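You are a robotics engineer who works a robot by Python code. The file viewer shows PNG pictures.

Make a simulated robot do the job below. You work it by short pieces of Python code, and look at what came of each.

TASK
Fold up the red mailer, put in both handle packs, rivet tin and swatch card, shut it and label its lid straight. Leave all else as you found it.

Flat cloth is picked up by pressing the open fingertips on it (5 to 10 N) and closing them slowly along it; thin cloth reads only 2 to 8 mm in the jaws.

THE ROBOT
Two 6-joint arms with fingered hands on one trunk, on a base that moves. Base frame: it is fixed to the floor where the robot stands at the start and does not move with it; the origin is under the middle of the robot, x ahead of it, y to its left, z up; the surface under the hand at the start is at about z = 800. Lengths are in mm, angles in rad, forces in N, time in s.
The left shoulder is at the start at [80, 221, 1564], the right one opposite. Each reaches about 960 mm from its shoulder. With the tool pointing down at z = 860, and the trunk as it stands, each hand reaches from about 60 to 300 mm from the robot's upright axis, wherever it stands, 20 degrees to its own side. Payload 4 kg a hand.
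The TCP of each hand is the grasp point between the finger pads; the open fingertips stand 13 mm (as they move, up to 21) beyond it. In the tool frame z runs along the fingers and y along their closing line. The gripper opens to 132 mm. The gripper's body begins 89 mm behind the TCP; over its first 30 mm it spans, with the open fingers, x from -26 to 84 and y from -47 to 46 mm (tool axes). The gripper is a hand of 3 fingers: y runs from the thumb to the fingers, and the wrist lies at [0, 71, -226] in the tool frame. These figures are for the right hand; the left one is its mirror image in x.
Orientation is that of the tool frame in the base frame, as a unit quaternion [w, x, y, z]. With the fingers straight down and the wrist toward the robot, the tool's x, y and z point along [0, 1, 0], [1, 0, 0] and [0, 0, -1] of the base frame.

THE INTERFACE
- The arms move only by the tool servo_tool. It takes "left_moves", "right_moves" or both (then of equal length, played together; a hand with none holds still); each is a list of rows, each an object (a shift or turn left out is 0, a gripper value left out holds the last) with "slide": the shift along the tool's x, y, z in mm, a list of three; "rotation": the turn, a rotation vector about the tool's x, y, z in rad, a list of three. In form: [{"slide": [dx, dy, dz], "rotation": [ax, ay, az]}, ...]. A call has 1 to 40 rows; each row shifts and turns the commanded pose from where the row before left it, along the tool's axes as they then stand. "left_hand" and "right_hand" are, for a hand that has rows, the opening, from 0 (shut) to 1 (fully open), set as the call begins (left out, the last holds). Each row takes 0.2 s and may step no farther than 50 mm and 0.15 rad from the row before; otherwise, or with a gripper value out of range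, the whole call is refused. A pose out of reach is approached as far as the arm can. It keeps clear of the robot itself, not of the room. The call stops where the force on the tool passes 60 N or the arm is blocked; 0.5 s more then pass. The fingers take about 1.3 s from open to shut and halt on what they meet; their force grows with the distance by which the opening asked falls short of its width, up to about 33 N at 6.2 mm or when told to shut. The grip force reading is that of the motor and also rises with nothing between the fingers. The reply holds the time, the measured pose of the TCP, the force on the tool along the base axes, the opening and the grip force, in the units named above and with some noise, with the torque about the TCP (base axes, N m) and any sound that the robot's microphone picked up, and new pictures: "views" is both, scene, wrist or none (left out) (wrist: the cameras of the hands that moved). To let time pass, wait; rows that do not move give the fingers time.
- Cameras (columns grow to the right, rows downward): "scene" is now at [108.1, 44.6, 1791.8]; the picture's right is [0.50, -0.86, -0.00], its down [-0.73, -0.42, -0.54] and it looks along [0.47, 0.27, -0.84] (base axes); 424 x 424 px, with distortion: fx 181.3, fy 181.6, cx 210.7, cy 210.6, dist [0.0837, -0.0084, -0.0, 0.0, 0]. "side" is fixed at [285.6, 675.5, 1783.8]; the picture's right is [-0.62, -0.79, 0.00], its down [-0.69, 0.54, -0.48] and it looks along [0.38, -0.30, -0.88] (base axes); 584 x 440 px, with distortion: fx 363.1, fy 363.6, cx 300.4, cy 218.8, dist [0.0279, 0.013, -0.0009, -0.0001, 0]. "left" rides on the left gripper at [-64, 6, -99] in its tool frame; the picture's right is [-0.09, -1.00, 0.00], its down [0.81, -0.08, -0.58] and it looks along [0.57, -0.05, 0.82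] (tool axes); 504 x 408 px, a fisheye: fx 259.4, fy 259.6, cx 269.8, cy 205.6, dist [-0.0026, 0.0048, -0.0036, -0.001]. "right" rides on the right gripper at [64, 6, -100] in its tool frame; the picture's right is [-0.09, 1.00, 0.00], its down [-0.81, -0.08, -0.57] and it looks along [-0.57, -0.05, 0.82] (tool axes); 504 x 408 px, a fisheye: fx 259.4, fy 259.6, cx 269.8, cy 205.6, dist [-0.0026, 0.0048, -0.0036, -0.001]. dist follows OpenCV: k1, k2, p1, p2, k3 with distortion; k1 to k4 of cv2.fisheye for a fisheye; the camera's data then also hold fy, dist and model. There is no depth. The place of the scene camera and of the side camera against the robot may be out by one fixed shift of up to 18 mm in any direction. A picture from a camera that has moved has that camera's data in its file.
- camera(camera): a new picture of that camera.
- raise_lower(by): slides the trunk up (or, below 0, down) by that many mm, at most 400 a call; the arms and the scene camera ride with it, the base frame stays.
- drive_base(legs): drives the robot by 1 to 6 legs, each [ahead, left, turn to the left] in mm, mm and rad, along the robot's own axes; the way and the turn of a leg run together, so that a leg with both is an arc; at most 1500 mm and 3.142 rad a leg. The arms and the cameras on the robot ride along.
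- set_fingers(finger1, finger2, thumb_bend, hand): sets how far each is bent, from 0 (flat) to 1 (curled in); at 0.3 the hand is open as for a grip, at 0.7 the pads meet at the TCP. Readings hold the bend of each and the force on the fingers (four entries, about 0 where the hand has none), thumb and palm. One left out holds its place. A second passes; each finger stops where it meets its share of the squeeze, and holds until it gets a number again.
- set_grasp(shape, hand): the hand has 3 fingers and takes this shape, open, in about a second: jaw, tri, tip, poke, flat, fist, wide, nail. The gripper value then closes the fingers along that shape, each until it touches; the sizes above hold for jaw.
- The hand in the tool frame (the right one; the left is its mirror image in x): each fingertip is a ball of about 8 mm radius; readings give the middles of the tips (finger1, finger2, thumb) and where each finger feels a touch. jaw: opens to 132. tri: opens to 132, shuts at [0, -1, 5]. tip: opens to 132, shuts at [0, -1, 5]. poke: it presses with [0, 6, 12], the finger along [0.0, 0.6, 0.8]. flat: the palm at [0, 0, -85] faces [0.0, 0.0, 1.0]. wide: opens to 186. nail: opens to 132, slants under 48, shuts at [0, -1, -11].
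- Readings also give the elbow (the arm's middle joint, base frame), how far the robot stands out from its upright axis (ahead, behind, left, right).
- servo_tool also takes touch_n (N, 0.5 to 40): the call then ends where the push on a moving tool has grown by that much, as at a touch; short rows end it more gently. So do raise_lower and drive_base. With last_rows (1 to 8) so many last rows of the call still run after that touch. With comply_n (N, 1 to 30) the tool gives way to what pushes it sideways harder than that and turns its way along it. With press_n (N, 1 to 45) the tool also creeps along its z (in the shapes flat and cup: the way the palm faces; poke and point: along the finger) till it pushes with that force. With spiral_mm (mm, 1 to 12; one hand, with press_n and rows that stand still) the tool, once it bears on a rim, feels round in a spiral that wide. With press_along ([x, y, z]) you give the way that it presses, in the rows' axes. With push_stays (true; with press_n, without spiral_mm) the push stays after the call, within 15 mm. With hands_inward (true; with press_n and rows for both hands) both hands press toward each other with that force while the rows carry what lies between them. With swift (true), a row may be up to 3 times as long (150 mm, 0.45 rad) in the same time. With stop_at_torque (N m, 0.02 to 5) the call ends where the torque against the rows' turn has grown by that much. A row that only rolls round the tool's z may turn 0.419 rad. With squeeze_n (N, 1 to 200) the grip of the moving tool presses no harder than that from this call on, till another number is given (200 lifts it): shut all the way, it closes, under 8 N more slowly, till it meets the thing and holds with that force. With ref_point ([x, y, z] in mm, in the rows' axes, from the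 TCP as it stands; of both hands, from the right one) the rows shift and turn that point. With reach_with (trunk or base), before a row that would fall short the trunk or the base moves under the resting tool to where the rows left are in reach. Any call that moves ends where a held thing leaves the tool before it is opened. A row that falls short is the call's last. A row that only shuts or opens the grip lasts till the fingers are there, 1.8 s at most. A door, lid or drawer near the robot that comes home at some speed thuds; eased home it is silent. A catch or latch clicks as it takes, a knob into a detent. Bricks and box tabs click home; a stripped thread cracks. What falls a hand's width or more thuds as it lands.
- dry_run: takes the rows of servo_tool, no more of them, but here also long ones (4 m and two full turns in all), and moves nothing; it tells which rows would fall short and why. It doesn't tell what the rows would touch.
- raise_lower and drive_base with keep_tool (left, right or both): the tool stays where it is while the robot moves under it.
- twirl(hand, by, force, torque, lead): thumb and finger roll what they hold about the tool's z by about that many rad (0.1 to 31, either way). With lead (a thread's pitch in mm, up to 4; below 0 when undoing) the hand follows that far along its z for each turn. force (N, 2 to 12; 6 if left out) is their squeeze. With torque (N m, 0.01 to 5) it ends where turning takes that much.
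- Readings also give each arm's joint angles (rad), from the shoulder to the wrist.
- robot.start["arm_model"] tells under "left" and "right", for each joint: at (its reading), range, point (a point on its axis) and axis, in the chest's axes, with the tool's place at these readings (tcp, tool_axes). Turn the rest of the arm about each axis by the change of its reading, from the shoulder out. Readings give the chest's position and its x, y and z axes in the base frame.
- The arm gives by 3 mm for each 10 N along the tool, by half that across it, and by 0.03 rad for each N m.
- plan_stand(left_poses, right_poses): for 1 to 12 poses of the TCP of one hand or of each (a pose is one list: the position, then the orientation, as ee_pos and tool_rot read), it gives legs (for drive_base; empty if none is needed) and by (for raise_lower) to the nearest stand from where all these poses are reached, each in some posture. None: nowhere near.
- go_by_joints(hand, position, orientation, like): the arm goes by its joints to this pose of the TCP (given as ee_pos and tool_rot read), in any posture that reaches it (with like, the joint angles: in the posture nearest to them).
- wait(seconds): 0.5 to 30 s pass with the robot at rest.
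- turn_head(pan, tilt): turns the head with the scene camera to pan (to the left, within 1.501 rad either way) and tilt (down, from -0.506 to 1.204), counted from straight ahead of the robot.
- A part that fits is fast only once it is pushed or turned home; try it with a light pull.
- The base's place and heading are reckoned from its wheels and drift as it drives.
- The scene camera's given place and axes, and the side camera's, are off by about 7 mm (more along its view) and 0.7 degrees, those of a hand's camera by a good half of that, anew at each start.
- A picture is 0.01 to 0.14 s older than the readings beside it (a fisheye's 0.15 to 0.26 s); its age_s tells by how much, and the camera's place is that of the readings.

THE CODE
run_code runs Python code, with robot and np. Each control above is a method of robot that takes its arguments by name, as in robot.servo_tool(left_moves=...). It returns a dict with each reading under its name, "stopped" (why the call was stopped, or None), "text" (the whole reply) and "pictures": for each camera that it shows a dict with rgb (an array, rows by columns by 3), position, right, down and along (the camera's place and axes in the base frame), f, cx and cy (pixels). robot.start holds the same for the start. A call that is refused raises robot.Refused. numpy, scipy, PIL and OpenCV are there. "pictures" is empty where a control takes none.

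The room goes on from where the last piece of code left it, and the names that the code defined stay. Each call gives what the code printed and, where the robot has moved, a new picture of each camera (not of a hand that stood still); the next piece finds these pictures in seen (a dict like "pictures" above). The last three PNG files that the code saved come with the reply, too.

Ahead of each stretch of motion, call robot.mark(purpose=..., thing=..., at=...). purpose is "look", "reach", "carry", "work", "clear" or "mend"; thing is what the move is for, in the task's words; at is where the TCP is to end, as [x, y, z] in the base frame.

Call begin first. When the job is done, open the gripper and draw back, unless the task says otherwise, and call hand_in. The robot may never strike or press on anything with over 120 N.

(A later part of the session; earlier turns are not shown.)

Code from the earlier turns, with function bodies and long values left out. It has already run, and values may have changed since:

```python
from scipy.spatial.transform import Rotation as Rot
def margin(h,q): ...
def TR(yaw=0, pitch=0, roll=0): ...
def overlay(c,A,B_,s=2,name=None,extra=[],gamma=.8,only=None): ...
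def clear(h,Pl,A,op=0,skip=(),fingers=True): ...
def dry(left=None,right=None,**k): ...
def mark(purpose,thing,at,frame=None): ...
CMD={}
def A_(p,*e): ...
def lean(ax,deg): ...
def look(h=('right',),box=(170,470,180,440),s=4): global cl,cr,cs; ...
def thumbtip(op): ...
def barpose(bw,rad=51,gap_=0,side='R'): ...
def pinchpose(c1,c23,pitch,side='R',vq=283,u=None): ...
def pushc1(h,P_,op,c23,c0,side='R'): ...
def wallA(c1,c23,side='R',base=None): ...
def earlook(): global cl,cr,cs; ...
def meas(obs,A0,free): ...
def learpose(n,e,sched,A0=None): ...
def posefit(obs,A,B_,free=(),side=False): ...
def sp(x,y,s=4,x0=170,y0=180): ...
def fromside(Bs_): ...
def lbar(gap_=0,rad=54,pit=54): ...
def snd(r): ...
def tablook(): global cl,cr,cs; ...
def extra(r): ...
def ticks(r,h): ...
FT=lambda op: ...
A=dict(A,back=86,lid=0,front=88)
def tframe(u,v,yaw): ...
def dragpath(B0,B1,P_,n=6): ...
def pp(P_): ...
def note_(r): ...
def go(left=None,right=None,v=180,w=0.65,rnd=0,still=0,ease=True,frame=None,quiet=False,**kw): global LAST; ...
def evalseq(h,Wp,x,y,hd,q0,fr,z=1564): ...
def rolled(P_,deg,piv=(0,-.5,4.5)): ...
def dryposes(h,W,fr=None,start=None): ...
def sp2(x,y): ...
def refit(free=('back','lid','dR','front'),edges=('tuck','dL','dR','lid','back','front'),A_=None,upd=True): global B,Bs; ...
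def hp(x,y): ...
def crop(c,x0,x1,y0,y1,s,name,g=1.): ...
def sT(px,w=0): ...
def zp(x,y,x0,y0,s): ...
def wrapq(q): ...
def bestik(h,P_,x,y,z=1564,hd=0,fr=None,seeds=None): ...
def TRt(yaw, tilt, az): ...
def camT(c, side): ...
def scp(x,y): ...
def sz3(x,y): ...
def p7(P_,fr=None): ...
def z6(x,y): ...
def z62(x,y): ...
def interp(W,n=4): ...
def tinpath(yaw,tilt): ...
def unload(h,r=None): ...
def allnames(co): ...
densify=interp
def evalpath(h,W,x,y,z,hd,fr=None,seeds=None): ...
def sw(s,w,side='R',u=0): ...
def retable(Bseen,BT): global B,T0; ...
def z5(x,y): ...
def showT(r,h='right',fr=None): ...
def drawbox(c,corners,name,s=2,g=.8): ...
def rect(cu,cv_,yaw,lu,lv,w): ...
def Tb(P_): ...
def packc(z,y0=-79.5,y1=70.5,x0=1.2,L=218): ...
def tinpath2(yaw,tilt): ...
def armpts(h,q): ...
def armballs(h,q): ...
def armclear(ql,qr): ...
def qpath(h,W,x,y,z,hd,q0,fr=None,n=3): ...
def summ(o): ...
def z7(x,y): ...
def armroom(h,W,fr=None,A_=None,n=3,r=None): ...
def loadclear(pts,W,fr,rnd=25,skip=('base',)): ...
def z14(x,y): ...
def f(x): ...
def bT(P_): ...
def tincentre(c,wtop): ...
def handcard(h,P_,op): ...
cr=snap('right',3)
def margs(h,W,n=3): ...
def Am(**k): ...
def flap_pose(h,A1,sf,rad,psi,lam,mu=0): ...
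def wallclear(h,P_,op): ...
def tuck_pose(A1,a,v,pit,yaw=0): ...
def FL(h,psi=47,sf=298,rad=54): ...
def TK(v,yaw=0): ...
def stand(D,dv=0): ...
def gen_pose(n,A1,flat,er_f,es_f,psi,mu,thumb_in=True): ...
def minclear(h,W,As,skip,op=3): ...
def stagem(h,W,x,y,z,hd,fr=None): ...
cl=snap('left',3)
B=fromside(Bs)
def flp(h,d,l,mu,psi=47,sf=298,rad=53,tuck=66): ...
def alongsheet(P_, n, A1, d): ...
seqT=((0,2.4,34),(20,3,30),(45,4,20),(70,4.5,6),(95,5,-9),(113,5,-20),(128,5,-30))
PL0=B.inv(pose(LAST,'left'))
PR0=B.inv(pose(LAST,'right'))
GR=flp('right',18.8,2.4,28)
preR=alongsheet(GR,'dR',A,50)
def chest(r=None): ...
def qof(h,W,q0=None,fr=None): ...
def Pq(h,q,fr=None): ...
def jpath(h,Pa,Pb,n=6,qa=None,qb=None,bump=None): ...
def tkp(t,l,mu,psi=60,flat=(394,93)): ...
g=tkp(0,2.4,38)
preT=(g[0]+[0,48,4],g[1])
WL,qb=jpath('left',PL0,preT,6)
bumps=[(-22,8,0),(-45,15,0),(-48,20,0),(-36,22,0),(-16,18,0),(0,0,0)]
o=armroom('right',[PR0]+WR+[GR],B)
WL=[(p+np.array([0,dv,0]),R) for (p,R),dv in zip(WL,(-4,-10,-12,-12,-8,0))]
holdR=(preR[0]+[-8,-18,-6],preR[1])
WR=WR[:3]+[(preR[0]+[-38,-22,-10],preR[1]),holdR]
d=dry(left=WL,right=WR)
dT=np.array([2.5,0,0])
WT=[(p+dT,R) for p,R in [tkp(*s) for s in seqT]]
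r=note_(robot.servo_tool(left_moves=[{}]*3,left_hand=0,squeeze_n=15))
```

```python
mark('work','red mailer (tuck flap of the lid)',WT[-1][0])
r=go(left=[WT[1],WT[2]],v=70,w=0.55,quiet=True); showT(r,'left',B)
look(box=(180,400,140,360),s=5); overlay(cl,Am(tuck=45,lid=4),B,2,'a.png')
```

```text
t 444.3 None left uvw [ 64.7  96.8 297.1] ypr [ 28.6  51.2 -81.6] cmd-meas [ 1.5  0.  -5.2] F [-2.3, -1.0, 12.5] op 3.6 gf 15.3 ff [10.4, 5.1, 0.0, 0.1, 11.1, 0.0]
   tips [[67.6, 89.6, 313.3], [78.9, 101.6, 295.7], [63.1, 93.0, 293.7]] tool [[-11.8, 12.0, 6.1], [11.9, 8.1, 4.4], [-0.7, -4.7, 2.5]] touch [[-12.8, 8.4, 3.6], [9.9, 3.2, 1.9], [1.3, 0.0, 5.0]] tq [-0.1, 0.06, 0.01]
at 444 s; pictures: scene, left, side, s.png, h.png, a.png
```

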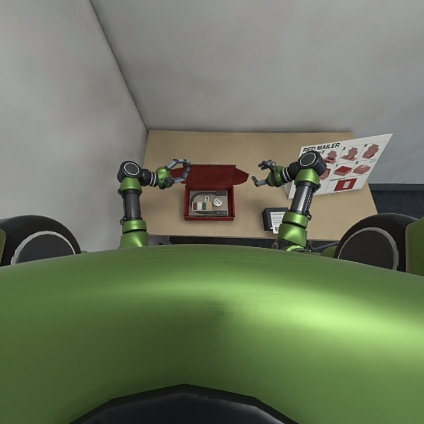

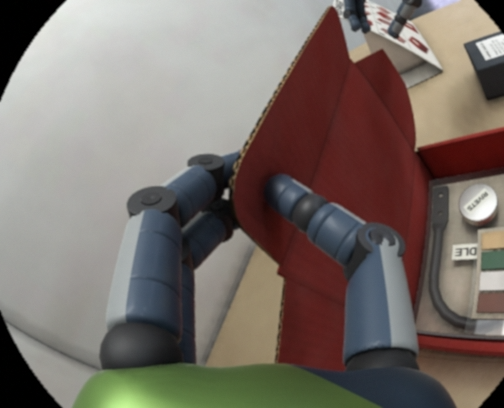

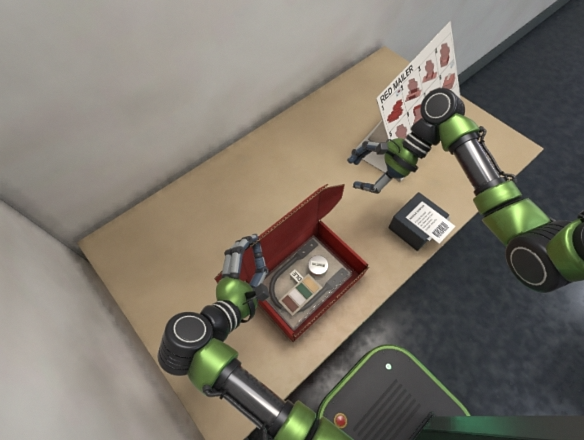

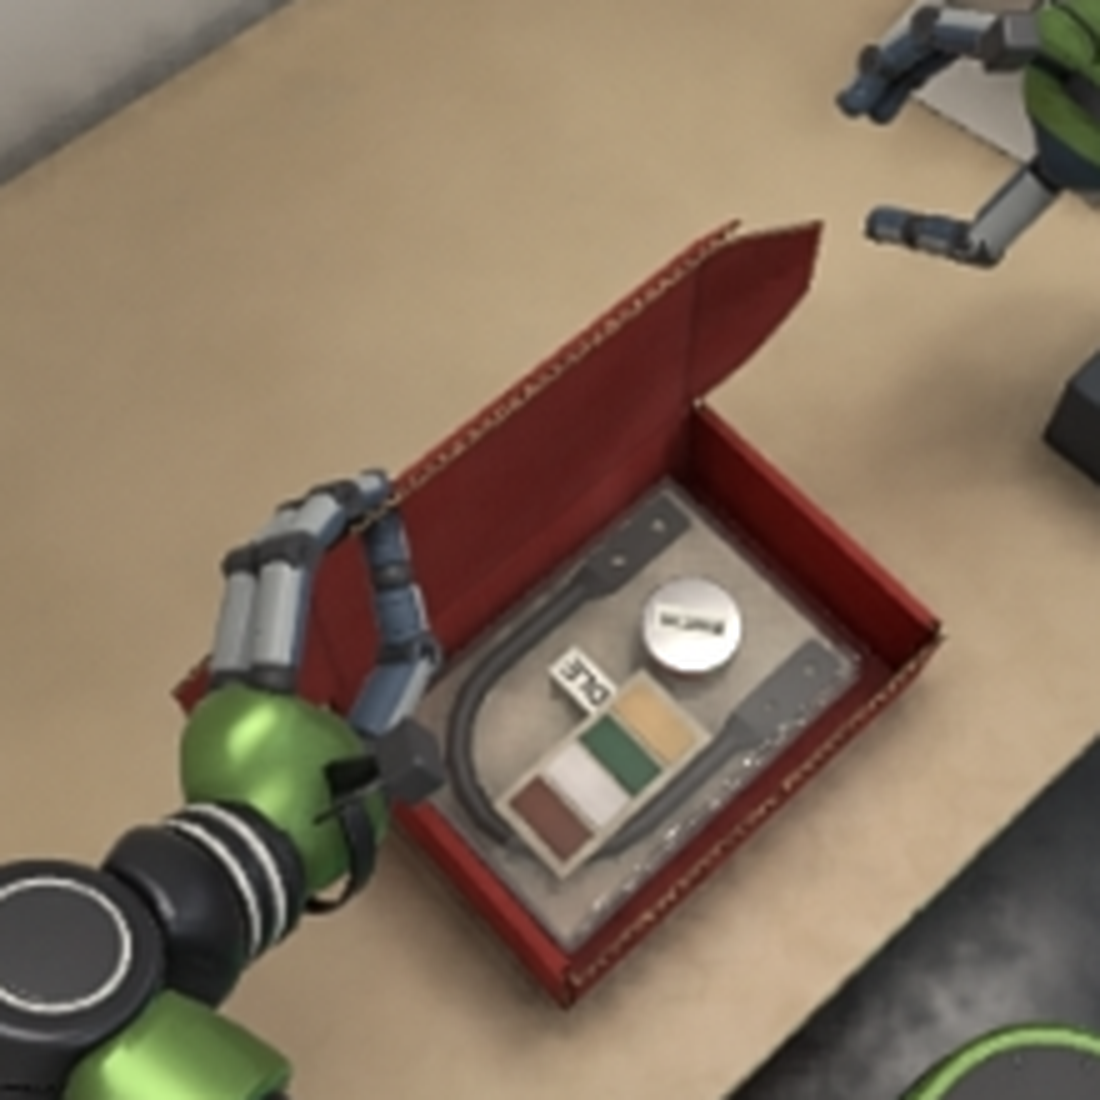

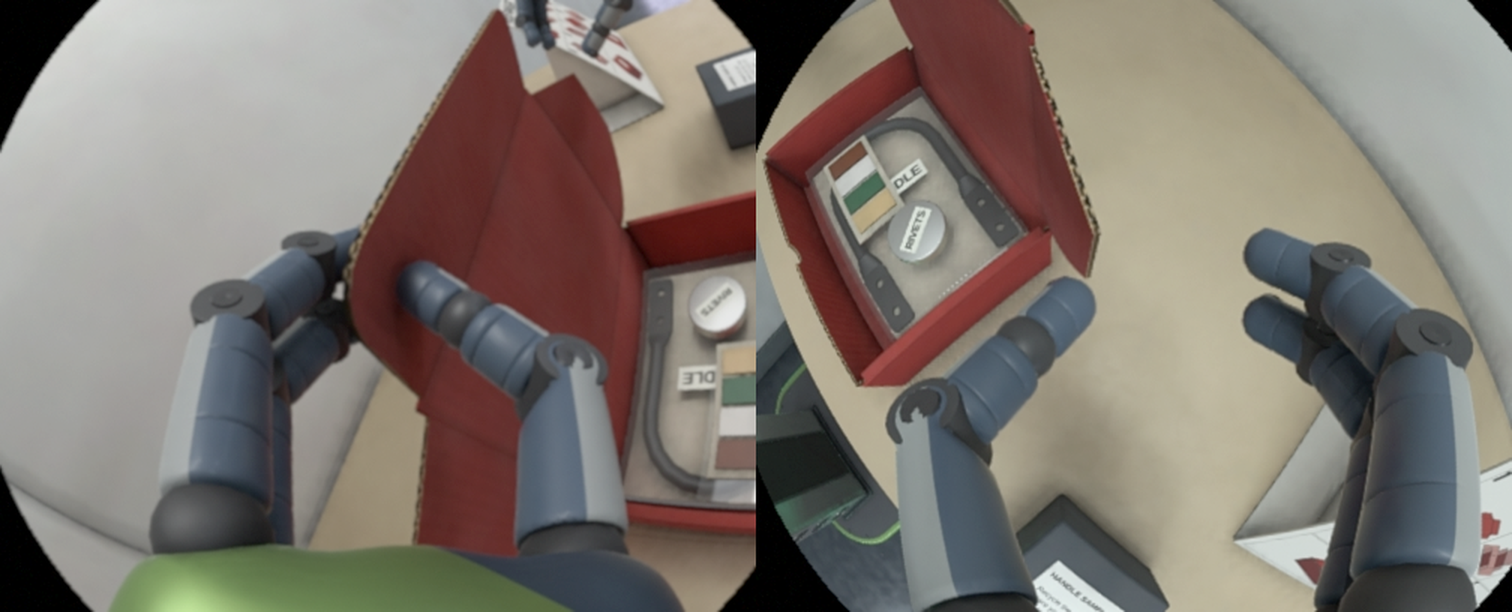

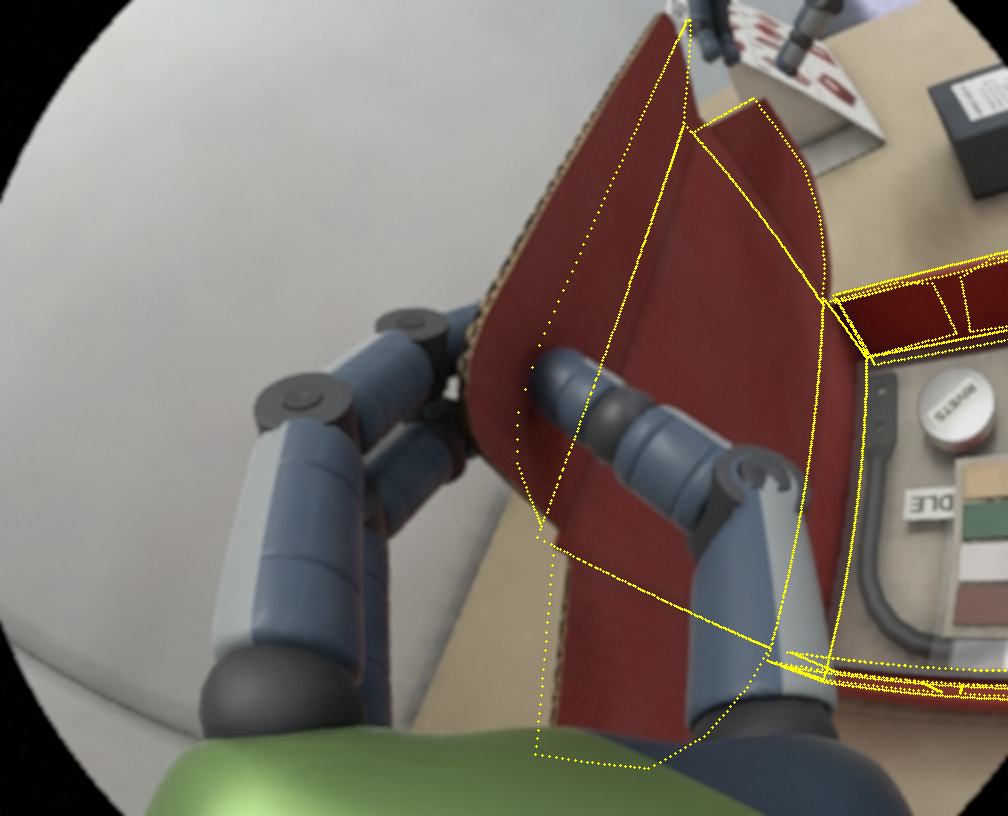

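```python
seqT2=((68,4.5,2),(95,4.5,-12),(115,4.5,-22),(131,4.5,-31))
WT2=[(p+dT,R) for p,R in [tkp(*s) for s in seqT2]]
d=dry(left=WT2); assert 'every row' in d, d
r=go(left=WT2,v=80,w=0.6,quiet=True); showT(r,'left',B)
look(box=(180,400,140,360),s=5); overlay(cl,Am(tuck=125,lid=5),B,2,'a.png')
```

```text
t 447.5 None left uvw [ 57.9  96.3 225.5] ypr [-130.1   55.2   79.5] cmd-meas [ 2.4 -0.1 -2.6] F [-0.9, 2.5, 4.8] op 2.0 gf 14.9 ff [13.6, 6.1, 0.0, 0.0, 15.4, 0.1]
   tips [[48.8, 84.5, 225.8], [65.5, 96.3, 238.0], [64.2, 97.3, 215.6]] tool [[-11.8, 8.7, 2.8], [12.0, 7.4, 3.7], [-0.9, -10.9, 4.4]] touch [[-14.9, 4.4, 10.6], [9.1, 3.3, 10.0], [0.1, -4.2, 2.2]] tq [-0.26, -0.05, -0.26]
at 448 s; pictures: scene, left, side, s.png, h.png, a.png
```

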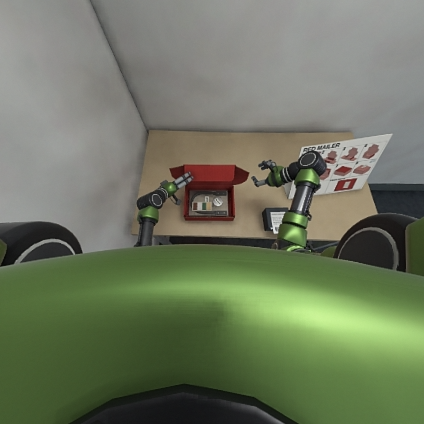

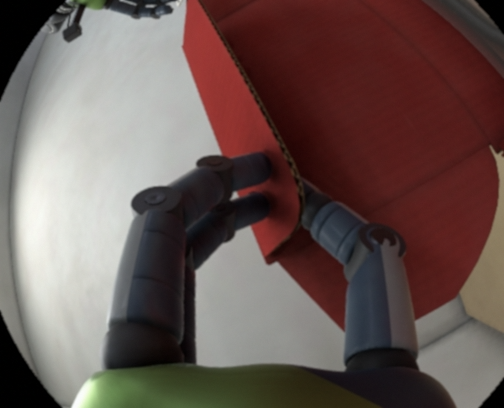

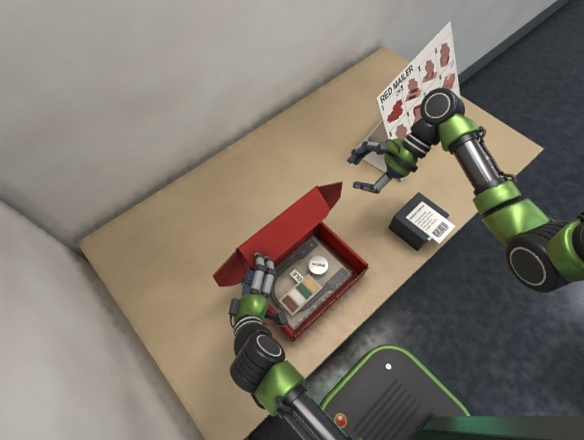

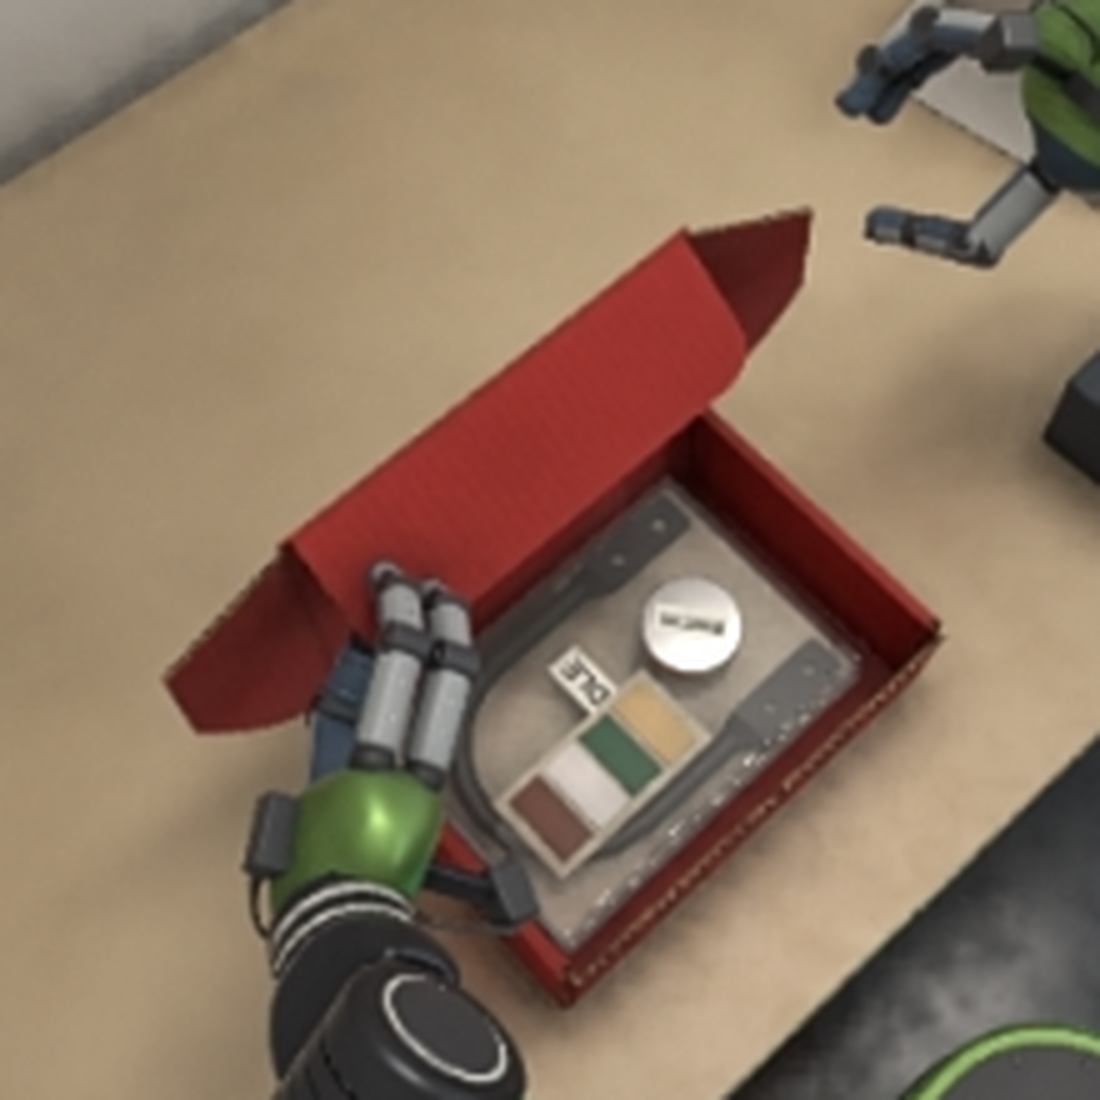

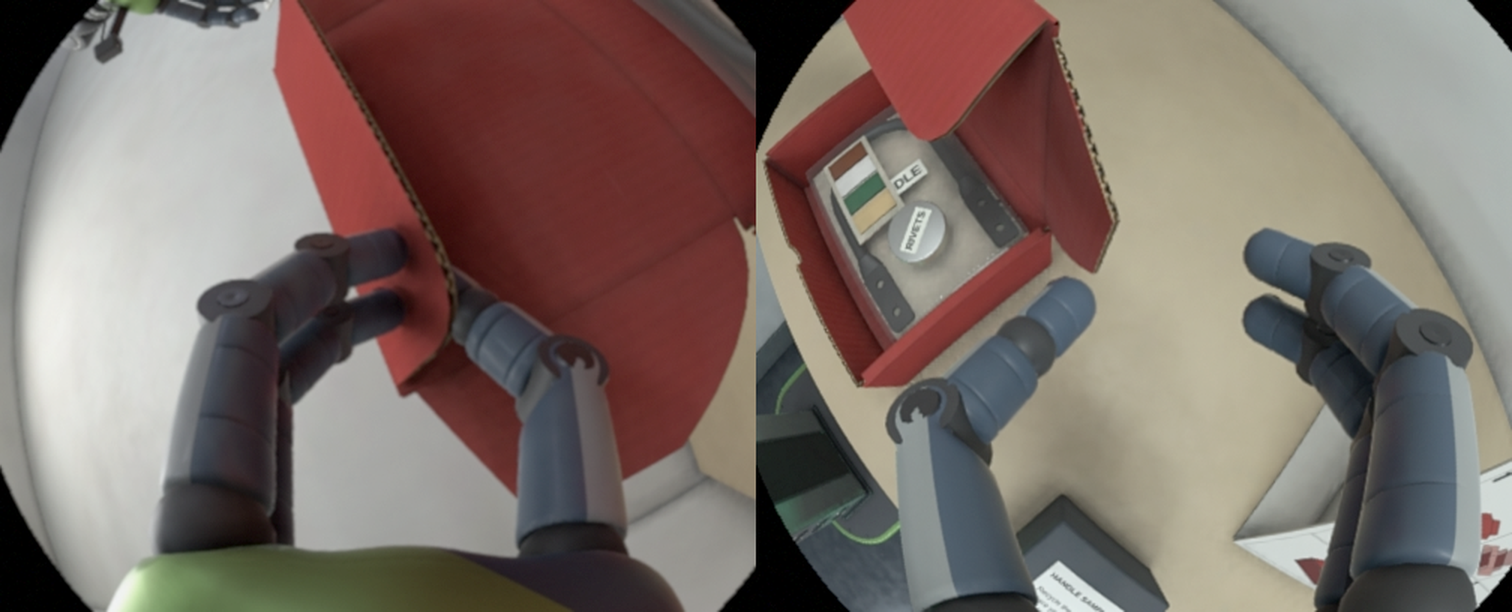

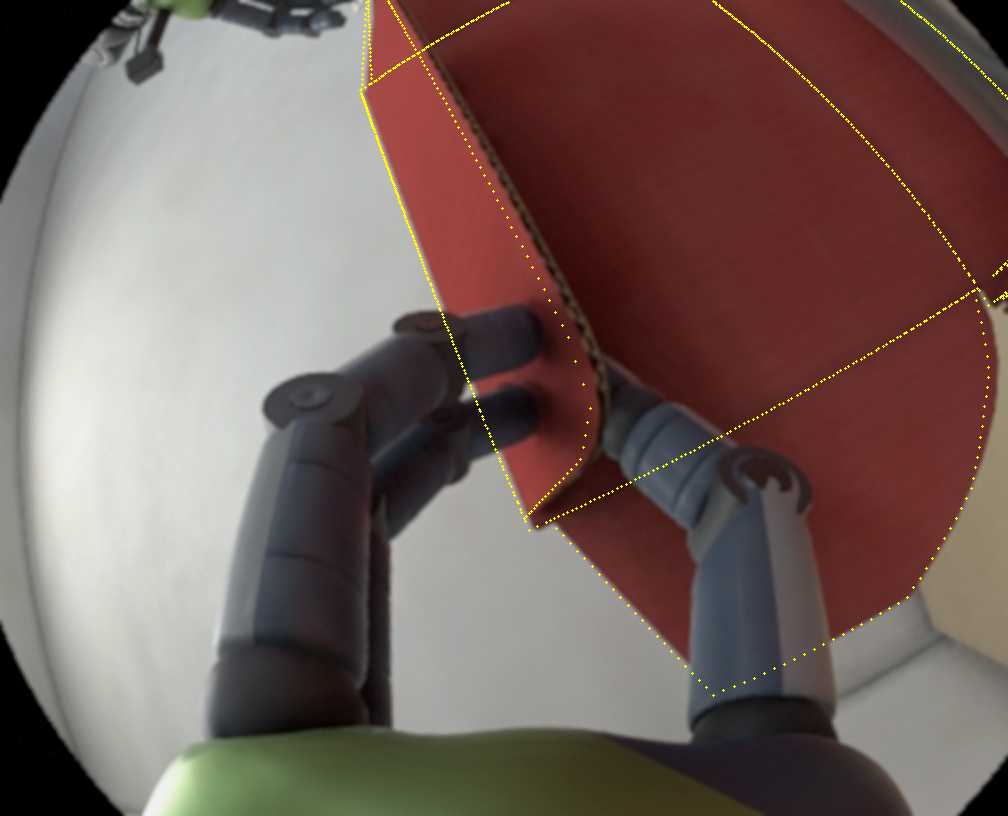

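```python
A['tuck']=68; A['lid']=3.5
GL=flp('left',0.5,3.5,32,psi=50); preL=(GL[0]+[2,-2,40],flp('left',0.5,3.5,36,psi=50)[1])
PLc=CMD['left']; PLc=B.inv(PLc)
b1=tkp(108,4,-16); b2=tkp(86,3.5,-2); b1=(b1[0]+dT+[0,4,0],b1[1]); b2=(b2[0]+dT+[0,22,2],b2[1])
def slerpR(Ra,Rb,s): return Rot.from_rotvec(s*Rot.from_matrix(Rb@Ra.T).as_rotvec()).as_matrix()@Ra
b3=(np.array([62,160,264.]),slerpR(b2[1],preL[1],0.35)); b4=(np.array([85,175,264.]),slerpR(b2[1],preL[1],0.75))
WL=[b1,b2,b3,b4,preL]
o=armroom('left',[PLc]+WL+[GL],B); print([round(float(margin('left',x[0])[0]),2) for x in o])
for P_ in densify(WL[1:]+[GL],3): print(P_[0].round(0),clear('left',P_,A,38)[:3])
print(dry(left=WL+[GL])[:200])
```

```text
IK ((0.06, 5), 62) box (96, 'tuck') card 655 arms 286 wall 38
[0.91, 0.89, 0.89, 0.9, 0.78, 0.67, 0.56, 0.49, 0.42, 0.34, 0.27, 0.21, 0.14, 0.11, 0.09, 0.06, 0.07, 0.08, 0.08]
[ 53. 119. 262.] [(1, 'f2d', 'tuck'), (38, 'f1d', 'lid')]
[ 56. 133. 263.] [(5, 'f2d', 'tuck'), (35, 'f1d', 'lid')]
[ 59. 146. 263.] [(15, 'f2d', 'tuck'), (37, 'f1d', 'lid')]
[ 62. 160. 264.] [(28, 'f2d', 'tuck'), (38, 'wrist', 'wallL')]
[ 70. 165. 264.] [(36, 'f2d', 'tuck'), (36, 'thd', 'dL')]
[ 77. 170. 264.] [(31, 'thd', 'dL'), (42, 'wrist', 'wallL')]
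[ 85. 175. 264.] [(26, 'thd', 'dL'), (43, 'wrist', 'wallL')]
[ 90. 175. 260.] [(22, 'thd', 'dL'), (43, 'thd', 'lid')]
[ 96. 175. 256.] [(17, 'thd', 'dL'), (40, 'thd', 'lid')]
[101. 176. 252.] [(12, 'thd', 'dL'), (36, 'thd', 'lid')]
[100. 176. 239.] [(12, 'thd', 'dL'), (38, 'thd', 'lid')]
[ 99. 177. 226.] [(13, 'thd', 'dL'), (39, 'thd', 'lid')]
[ 99. 178. 212.] [(14, 'thd', 'dL'), (40, 'thd', 'lid')]
every row is in reach
left fingertips at the last pose, as now bent (base frame): [[626.0, 612.0, 1023.0], [624.0, 630.0, 1007.0], [611.0, 613.0, 1007.0]]
at 448 s; pictures: scene, side
```

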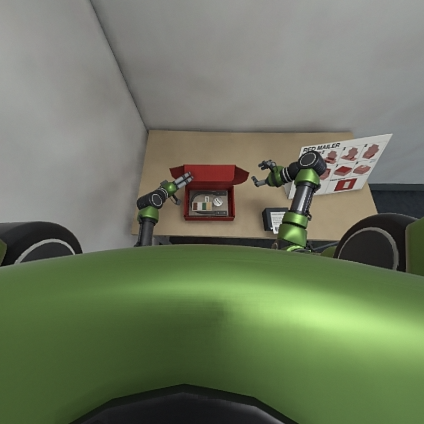

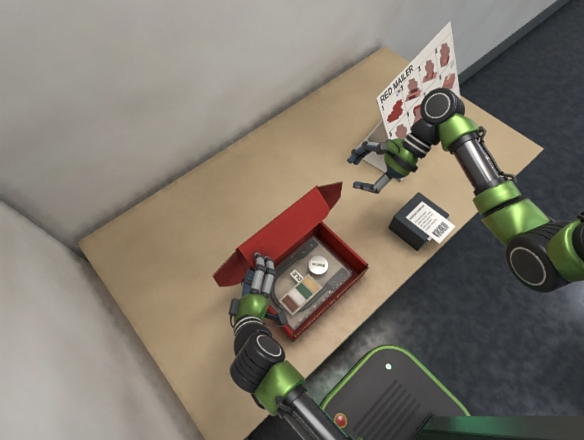

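```python
mark('reach','red mailer (left dust flap)',GL[0])
r=go(left=WL,v=120,w=0.7,rnd=12,quiet=True,left_hand=42/132); showT(r,'left',B)
look(box=(180,400,140,360),s=5)
out=refit(('lid','dR','tuck'),('tuck','dR'),upd=False)
overlay(cl,A,B,2,'a.png')
```

```text
t 451.0 None left uvw [100.2 174.6 251.8] ypr [ 25.3  25.2 -45.4] cmd-meas [0.5 1.  0.5] F [-0.1, -0.4, -0.7] op 42.5 gf 0.2 ff [0.1, 0.0, 0.0, 0.0, 0.0, 0.1]
   tips [[126.6, 174.4, 269.2], [126.6, 192.3, 252.8], [77.9, 160.8, 237.0]] tool [[-12.0, 28.9, 4.2], [12.2, 28.8, 5.4], [-0.3, -29.9, 3.7]] touch None tq [-0.01, 0.0, 0.01]
fit [(93, 0.13)] d [-2.3  1.3  0. ] dyaw -0.55 {'lid': 4.1, 'dR': 13.0, 'tuck': 58.6}
shift [-2.3  1.3  0. ] -0.55
at 451 s; pictures: scene, left, side, s.png, h.png, a.png
```

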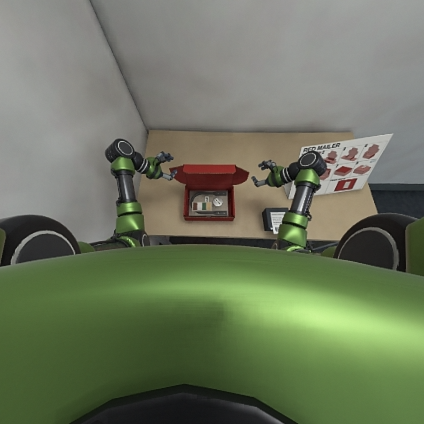

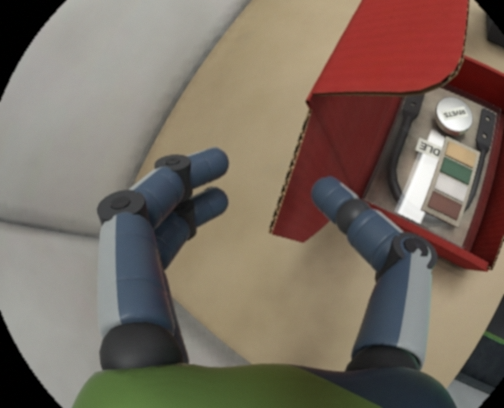

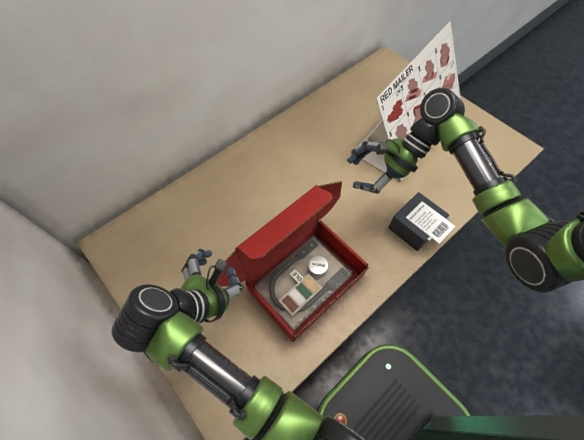

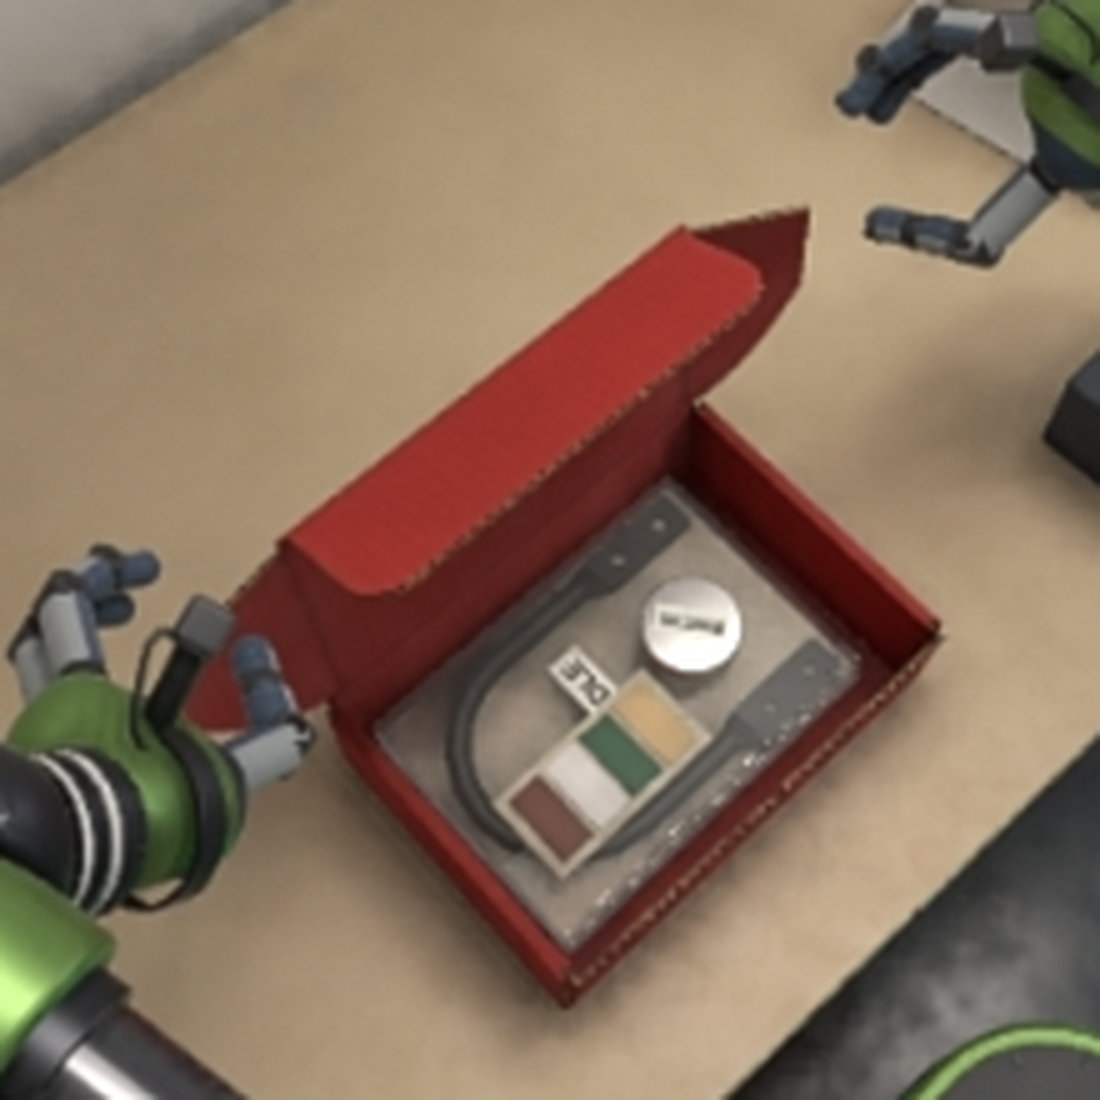

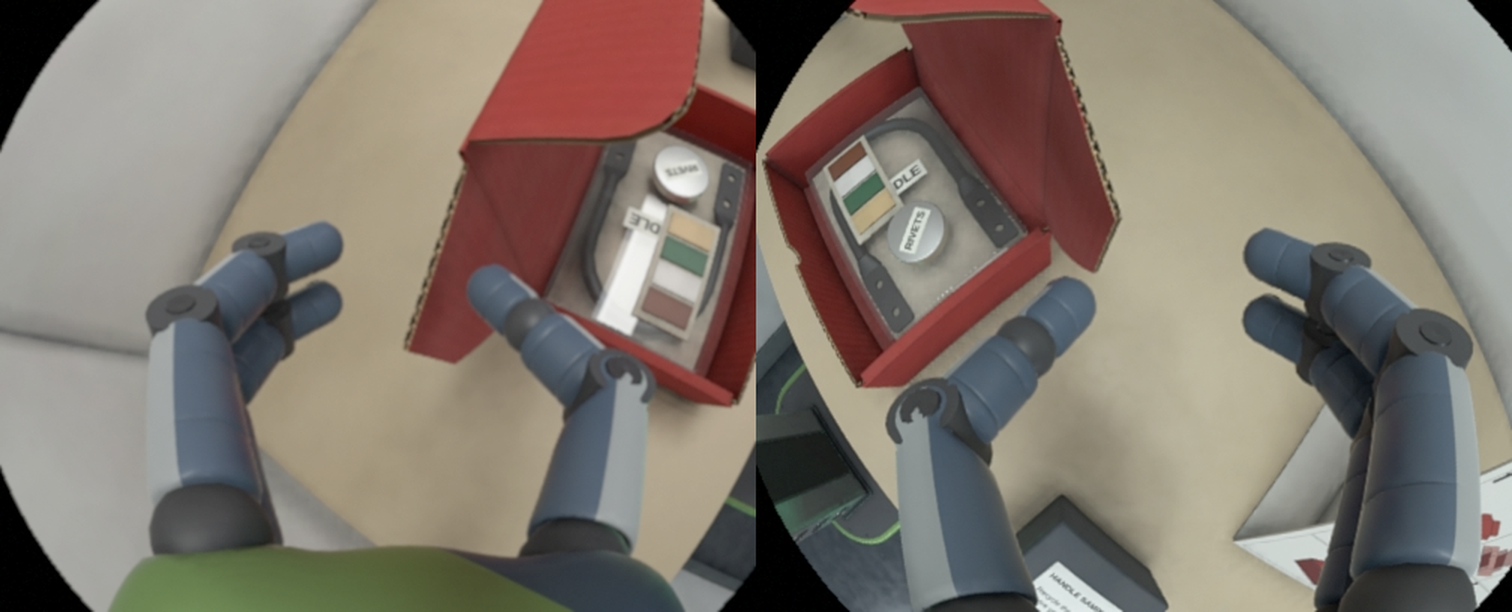

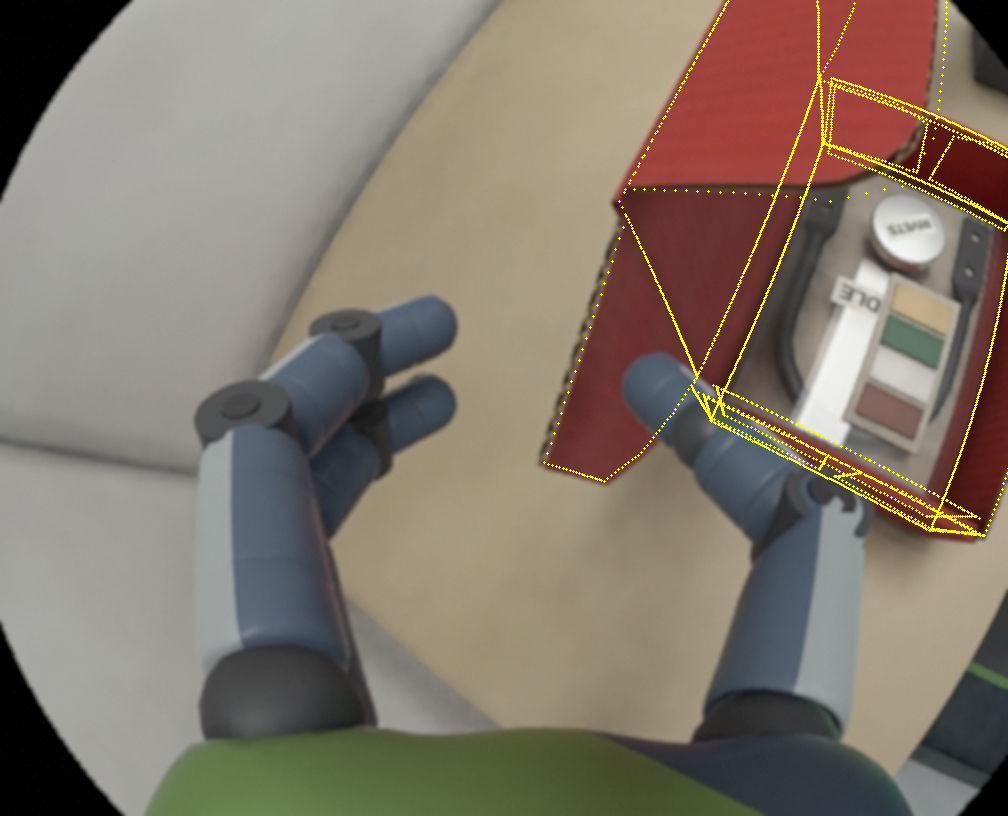

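```python
A['tuck']=61; A['lid']=3.7; A['dR']=17.5
overlay(cr,A,B,2,'b.png')
def flp(h,d,l,mu,psi=48,sf=298,rad=53,back=84.8):
    sg=-1 if h=='right' else 1; n='dR' if sg<0 else 'dL'
    return gen_pose(n,Am(**{n:d,'lid':l,'back':back}),(sf,sg*(122+rad)),(0,sg,0),(1,0,0),psi,mu,True)
seqF=((28,4,28,84.8),(55,4.5,12,84.8),(84,5,-8,84.8),(101,7,-18,85),(100,22,-18,86),(99,38,-18,86.5),(97,53,-18,86.5))
for h in ('left','right'):
    g=flp(h,0.5 if h=='left' else 17.5,3.7,32 if h=='left' else 29)
    W=[g]+[flp(h,d,l,m,back=b) for d,l,m,b in seqF]
    o=armroom(h,[B.inv(CMD[h])]+W,B); print([round(float(margin(h,x[0])[0]),2) for x in o])
    for P_,(d,l,m,b) in zip(W[1:],seqF): print(h,d,l,P_[0].round(0),clear(h,P_,Am(dL=d,dR=d,lid=l,back=b),3,skip=('dL','dR'))[:3])
    print(dry(**{h:W})[:200])
```

```text
IK ((0.06, 5), 13) box (97, 'tuck') card 640 arms 273 wall 39
[0.06, 0.07, 0.07, 0.08, 0.15, 0.24, 0.34, 0.38, 0.42, 0.47, 0.54, 0.62, 0.71, 0.75, 0.75, 0.75, 0.77, 0.8, 0.77, 0.76, 0.76, 0.78, 0.82, 0.82, 0.71]
left 28 4 [ 72. 170. 213.] [(38, 'f2d', 'lid'), (44, 'cam', 'tuck')]
left 55 4.5 [ 53. 154. 213.] [(37, 'f2d', 'lid'), (40, 'cam', 'tuck')]
left 84 5 [ 42. 129. 213.] [(34, 'f2d', 'lid'), (36, 'thp', 'tuck')]
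left 101 7 [ 37. 113. 210.] [(30, 'thp', 'tuck'), (33, 'f2d', 'lid')]
left 100 22 [  3. 114. 189.] [(31, 'thp', 'tuck'), (33, 'f2d', 'lid')]
left 99 38 [-24. 115. 158.] [(31, 'thp', 'tuck'), (33, 'f2d', 'lid')]
left 97 53 [-40. 117. 125.] [(20, 'f1m', 'outL'), (20, 'f1m', 'strL')]
every row is in reach
left fingertips at the last pose, as now bent (base frame): [[492.0, 578.0, 936.0], [494.0, 576.0, 912.0], [482.0, 520.0, 929.0]]
IK ((0.04, 5), 17) box (97, 'tuck') card 217 arms 230 wall 566
[0.04, 0.1, 0.15, 0.21, 0.25, 0.29, 0.34, 0.38, 0.42, 0.47, 0.54, 0.62, 0.71, 0.75, 0.75, 0.75, 0.78, 0.8, 0.77, 0.76, 0.77, 0.78, 0.82, 0.82, 0.71]
right 28 4 [  72. -170.  213.] [(38, 'f1d', 'lid'), (44, 'cam', 'tuck')]
right 55 4.5 [  53. -154.  213.] [(37, 'f1d', 'lid'), (40, 'cam', 'tuck')]
right 84 5 [  42. -129.  213.] [(34, 'f1d', 'lid'), (36, 'thp', 'tuck')]
right 101 7 [  37. -113.  210.] [(30, 'thp', 'tuck'), (33, 'f1d', 'lid')]
right 100 22 [   3. -114.  189.] [(31, 'thp', 'tuck'), (33, 'f1d', 'lid')]
right 99 38 [ -24. -115.  158.] [(31, 'thp', 'tuck'), (33, 'f1d', 'lid')]
right 97 53 [ -40. -117.  125.] [(20, 'f2m', 'outR'), (20, 'f2m', 'strR')]
every row is in reach
right fingertips at the last pose, as now bent (base frame): [[512.0, 289.0, 937.0], [513.0, 291.0, 913.0], [494.0, 348.0, 930.0]]
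at 451 s; pictures: scene, side, b.png
```

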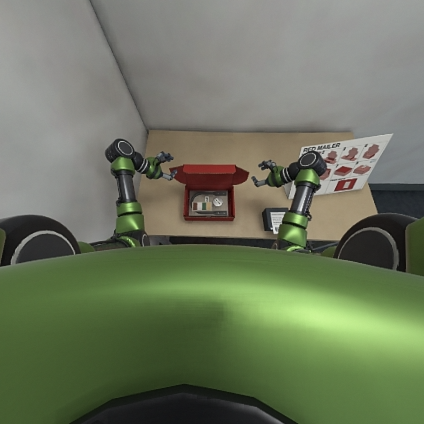

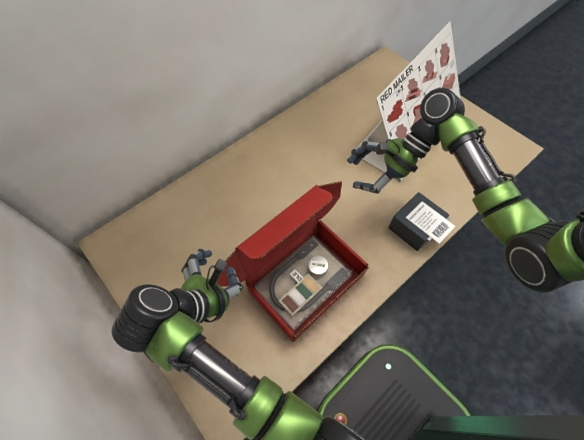

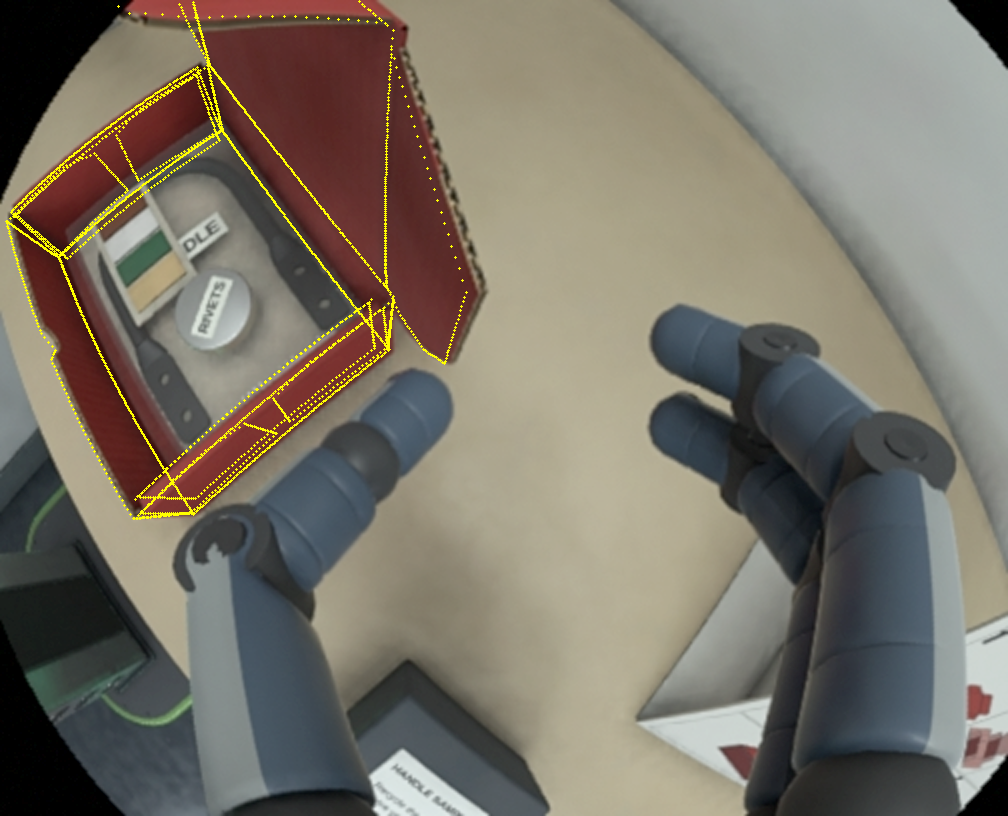

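```python
dF={'left':np.array([1.5,0,0]),'right':np.array([4.,0,0])}
def sh(P_,d): return (P_[0]+d,P_[1])
gL=sh(flp('left',0.5,3.7,32),dF['left']); gR=sh(flp('right',17.5,3.7,29),dF['right'])
pR=sh(alongsheet(flp('right',17.5,3.7,29),'dR',A,32),dF['right'])
mark('reach','red mailer (both dust flaps)',gR[0])
r=go(left=[gL],right=[pR,gR],v=110,rnd=10,quiet=True,left_hand=34/132,right_hand=36/186)
r=note_(robot.servo_tool(left_moves=[{}]*3,right_moves=[{}]*3,left_hand=0,right_hand=0,squeeze_n=18)); LAST=r; showT(r,'left',B); showT(r,'right',B)
look(box=(180,400,140,360),s=5)
```

```text
t 455.0 None left uvw [ 99.3 175.9 211.4] ypr [ 22.9  21.9 -46.2] cmd-meas [0.5 1.8 0.8] F [-0.4, -0.9, 0.9] op 3.1 gf 17.9 ff [7.2, 7.0, 0.0, 0.1, 14.7, 0.0]
   tips [[109.9, 167.1, 220.0], [108.8, 184.4, 204.2], [93.7, 171.4, 206.7]] tool [[-12.5, 9.1, 5.0], [10.9, 8.5, 4.8], [-0.1, -8.2, 2.7]] touch [[-12.4, 4.0, 1.7], [10.8, 2.7, 2.4], [-0.6, -3.4, 5.9]] tq [0.0, 0.08, -0.07]
t 455.0 None right uvw [  86.3 -173.4  212.1] ypr [-37.3  19.7  44.9] cmd-meas [ 0.  -1.3  0.6] F [-0.4, 1.9, -0.1] op 3.5 gf 17.7 ff [6.9, 6.7, 0.0, 0.0, 14.3, 0.1]
   tips [[96.1, -166.1, 218.6], [91.3, -183.7, 203.0], [79.7, -166.8, 207.2]] tool [[11.8, 5.3, 4.8], [-12.2, 6.6, 4.9], [-0.2, -10.4, 2.0]] touch [[10.5, 1.1, 1.4], [-12.2, 2.5, 1.4], [-0.2, -3.6, 5.7]] tq [0.02, 0.05, 0.05]
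at 455 s; pictures: scene, right, left, side, s.png, h.png
```

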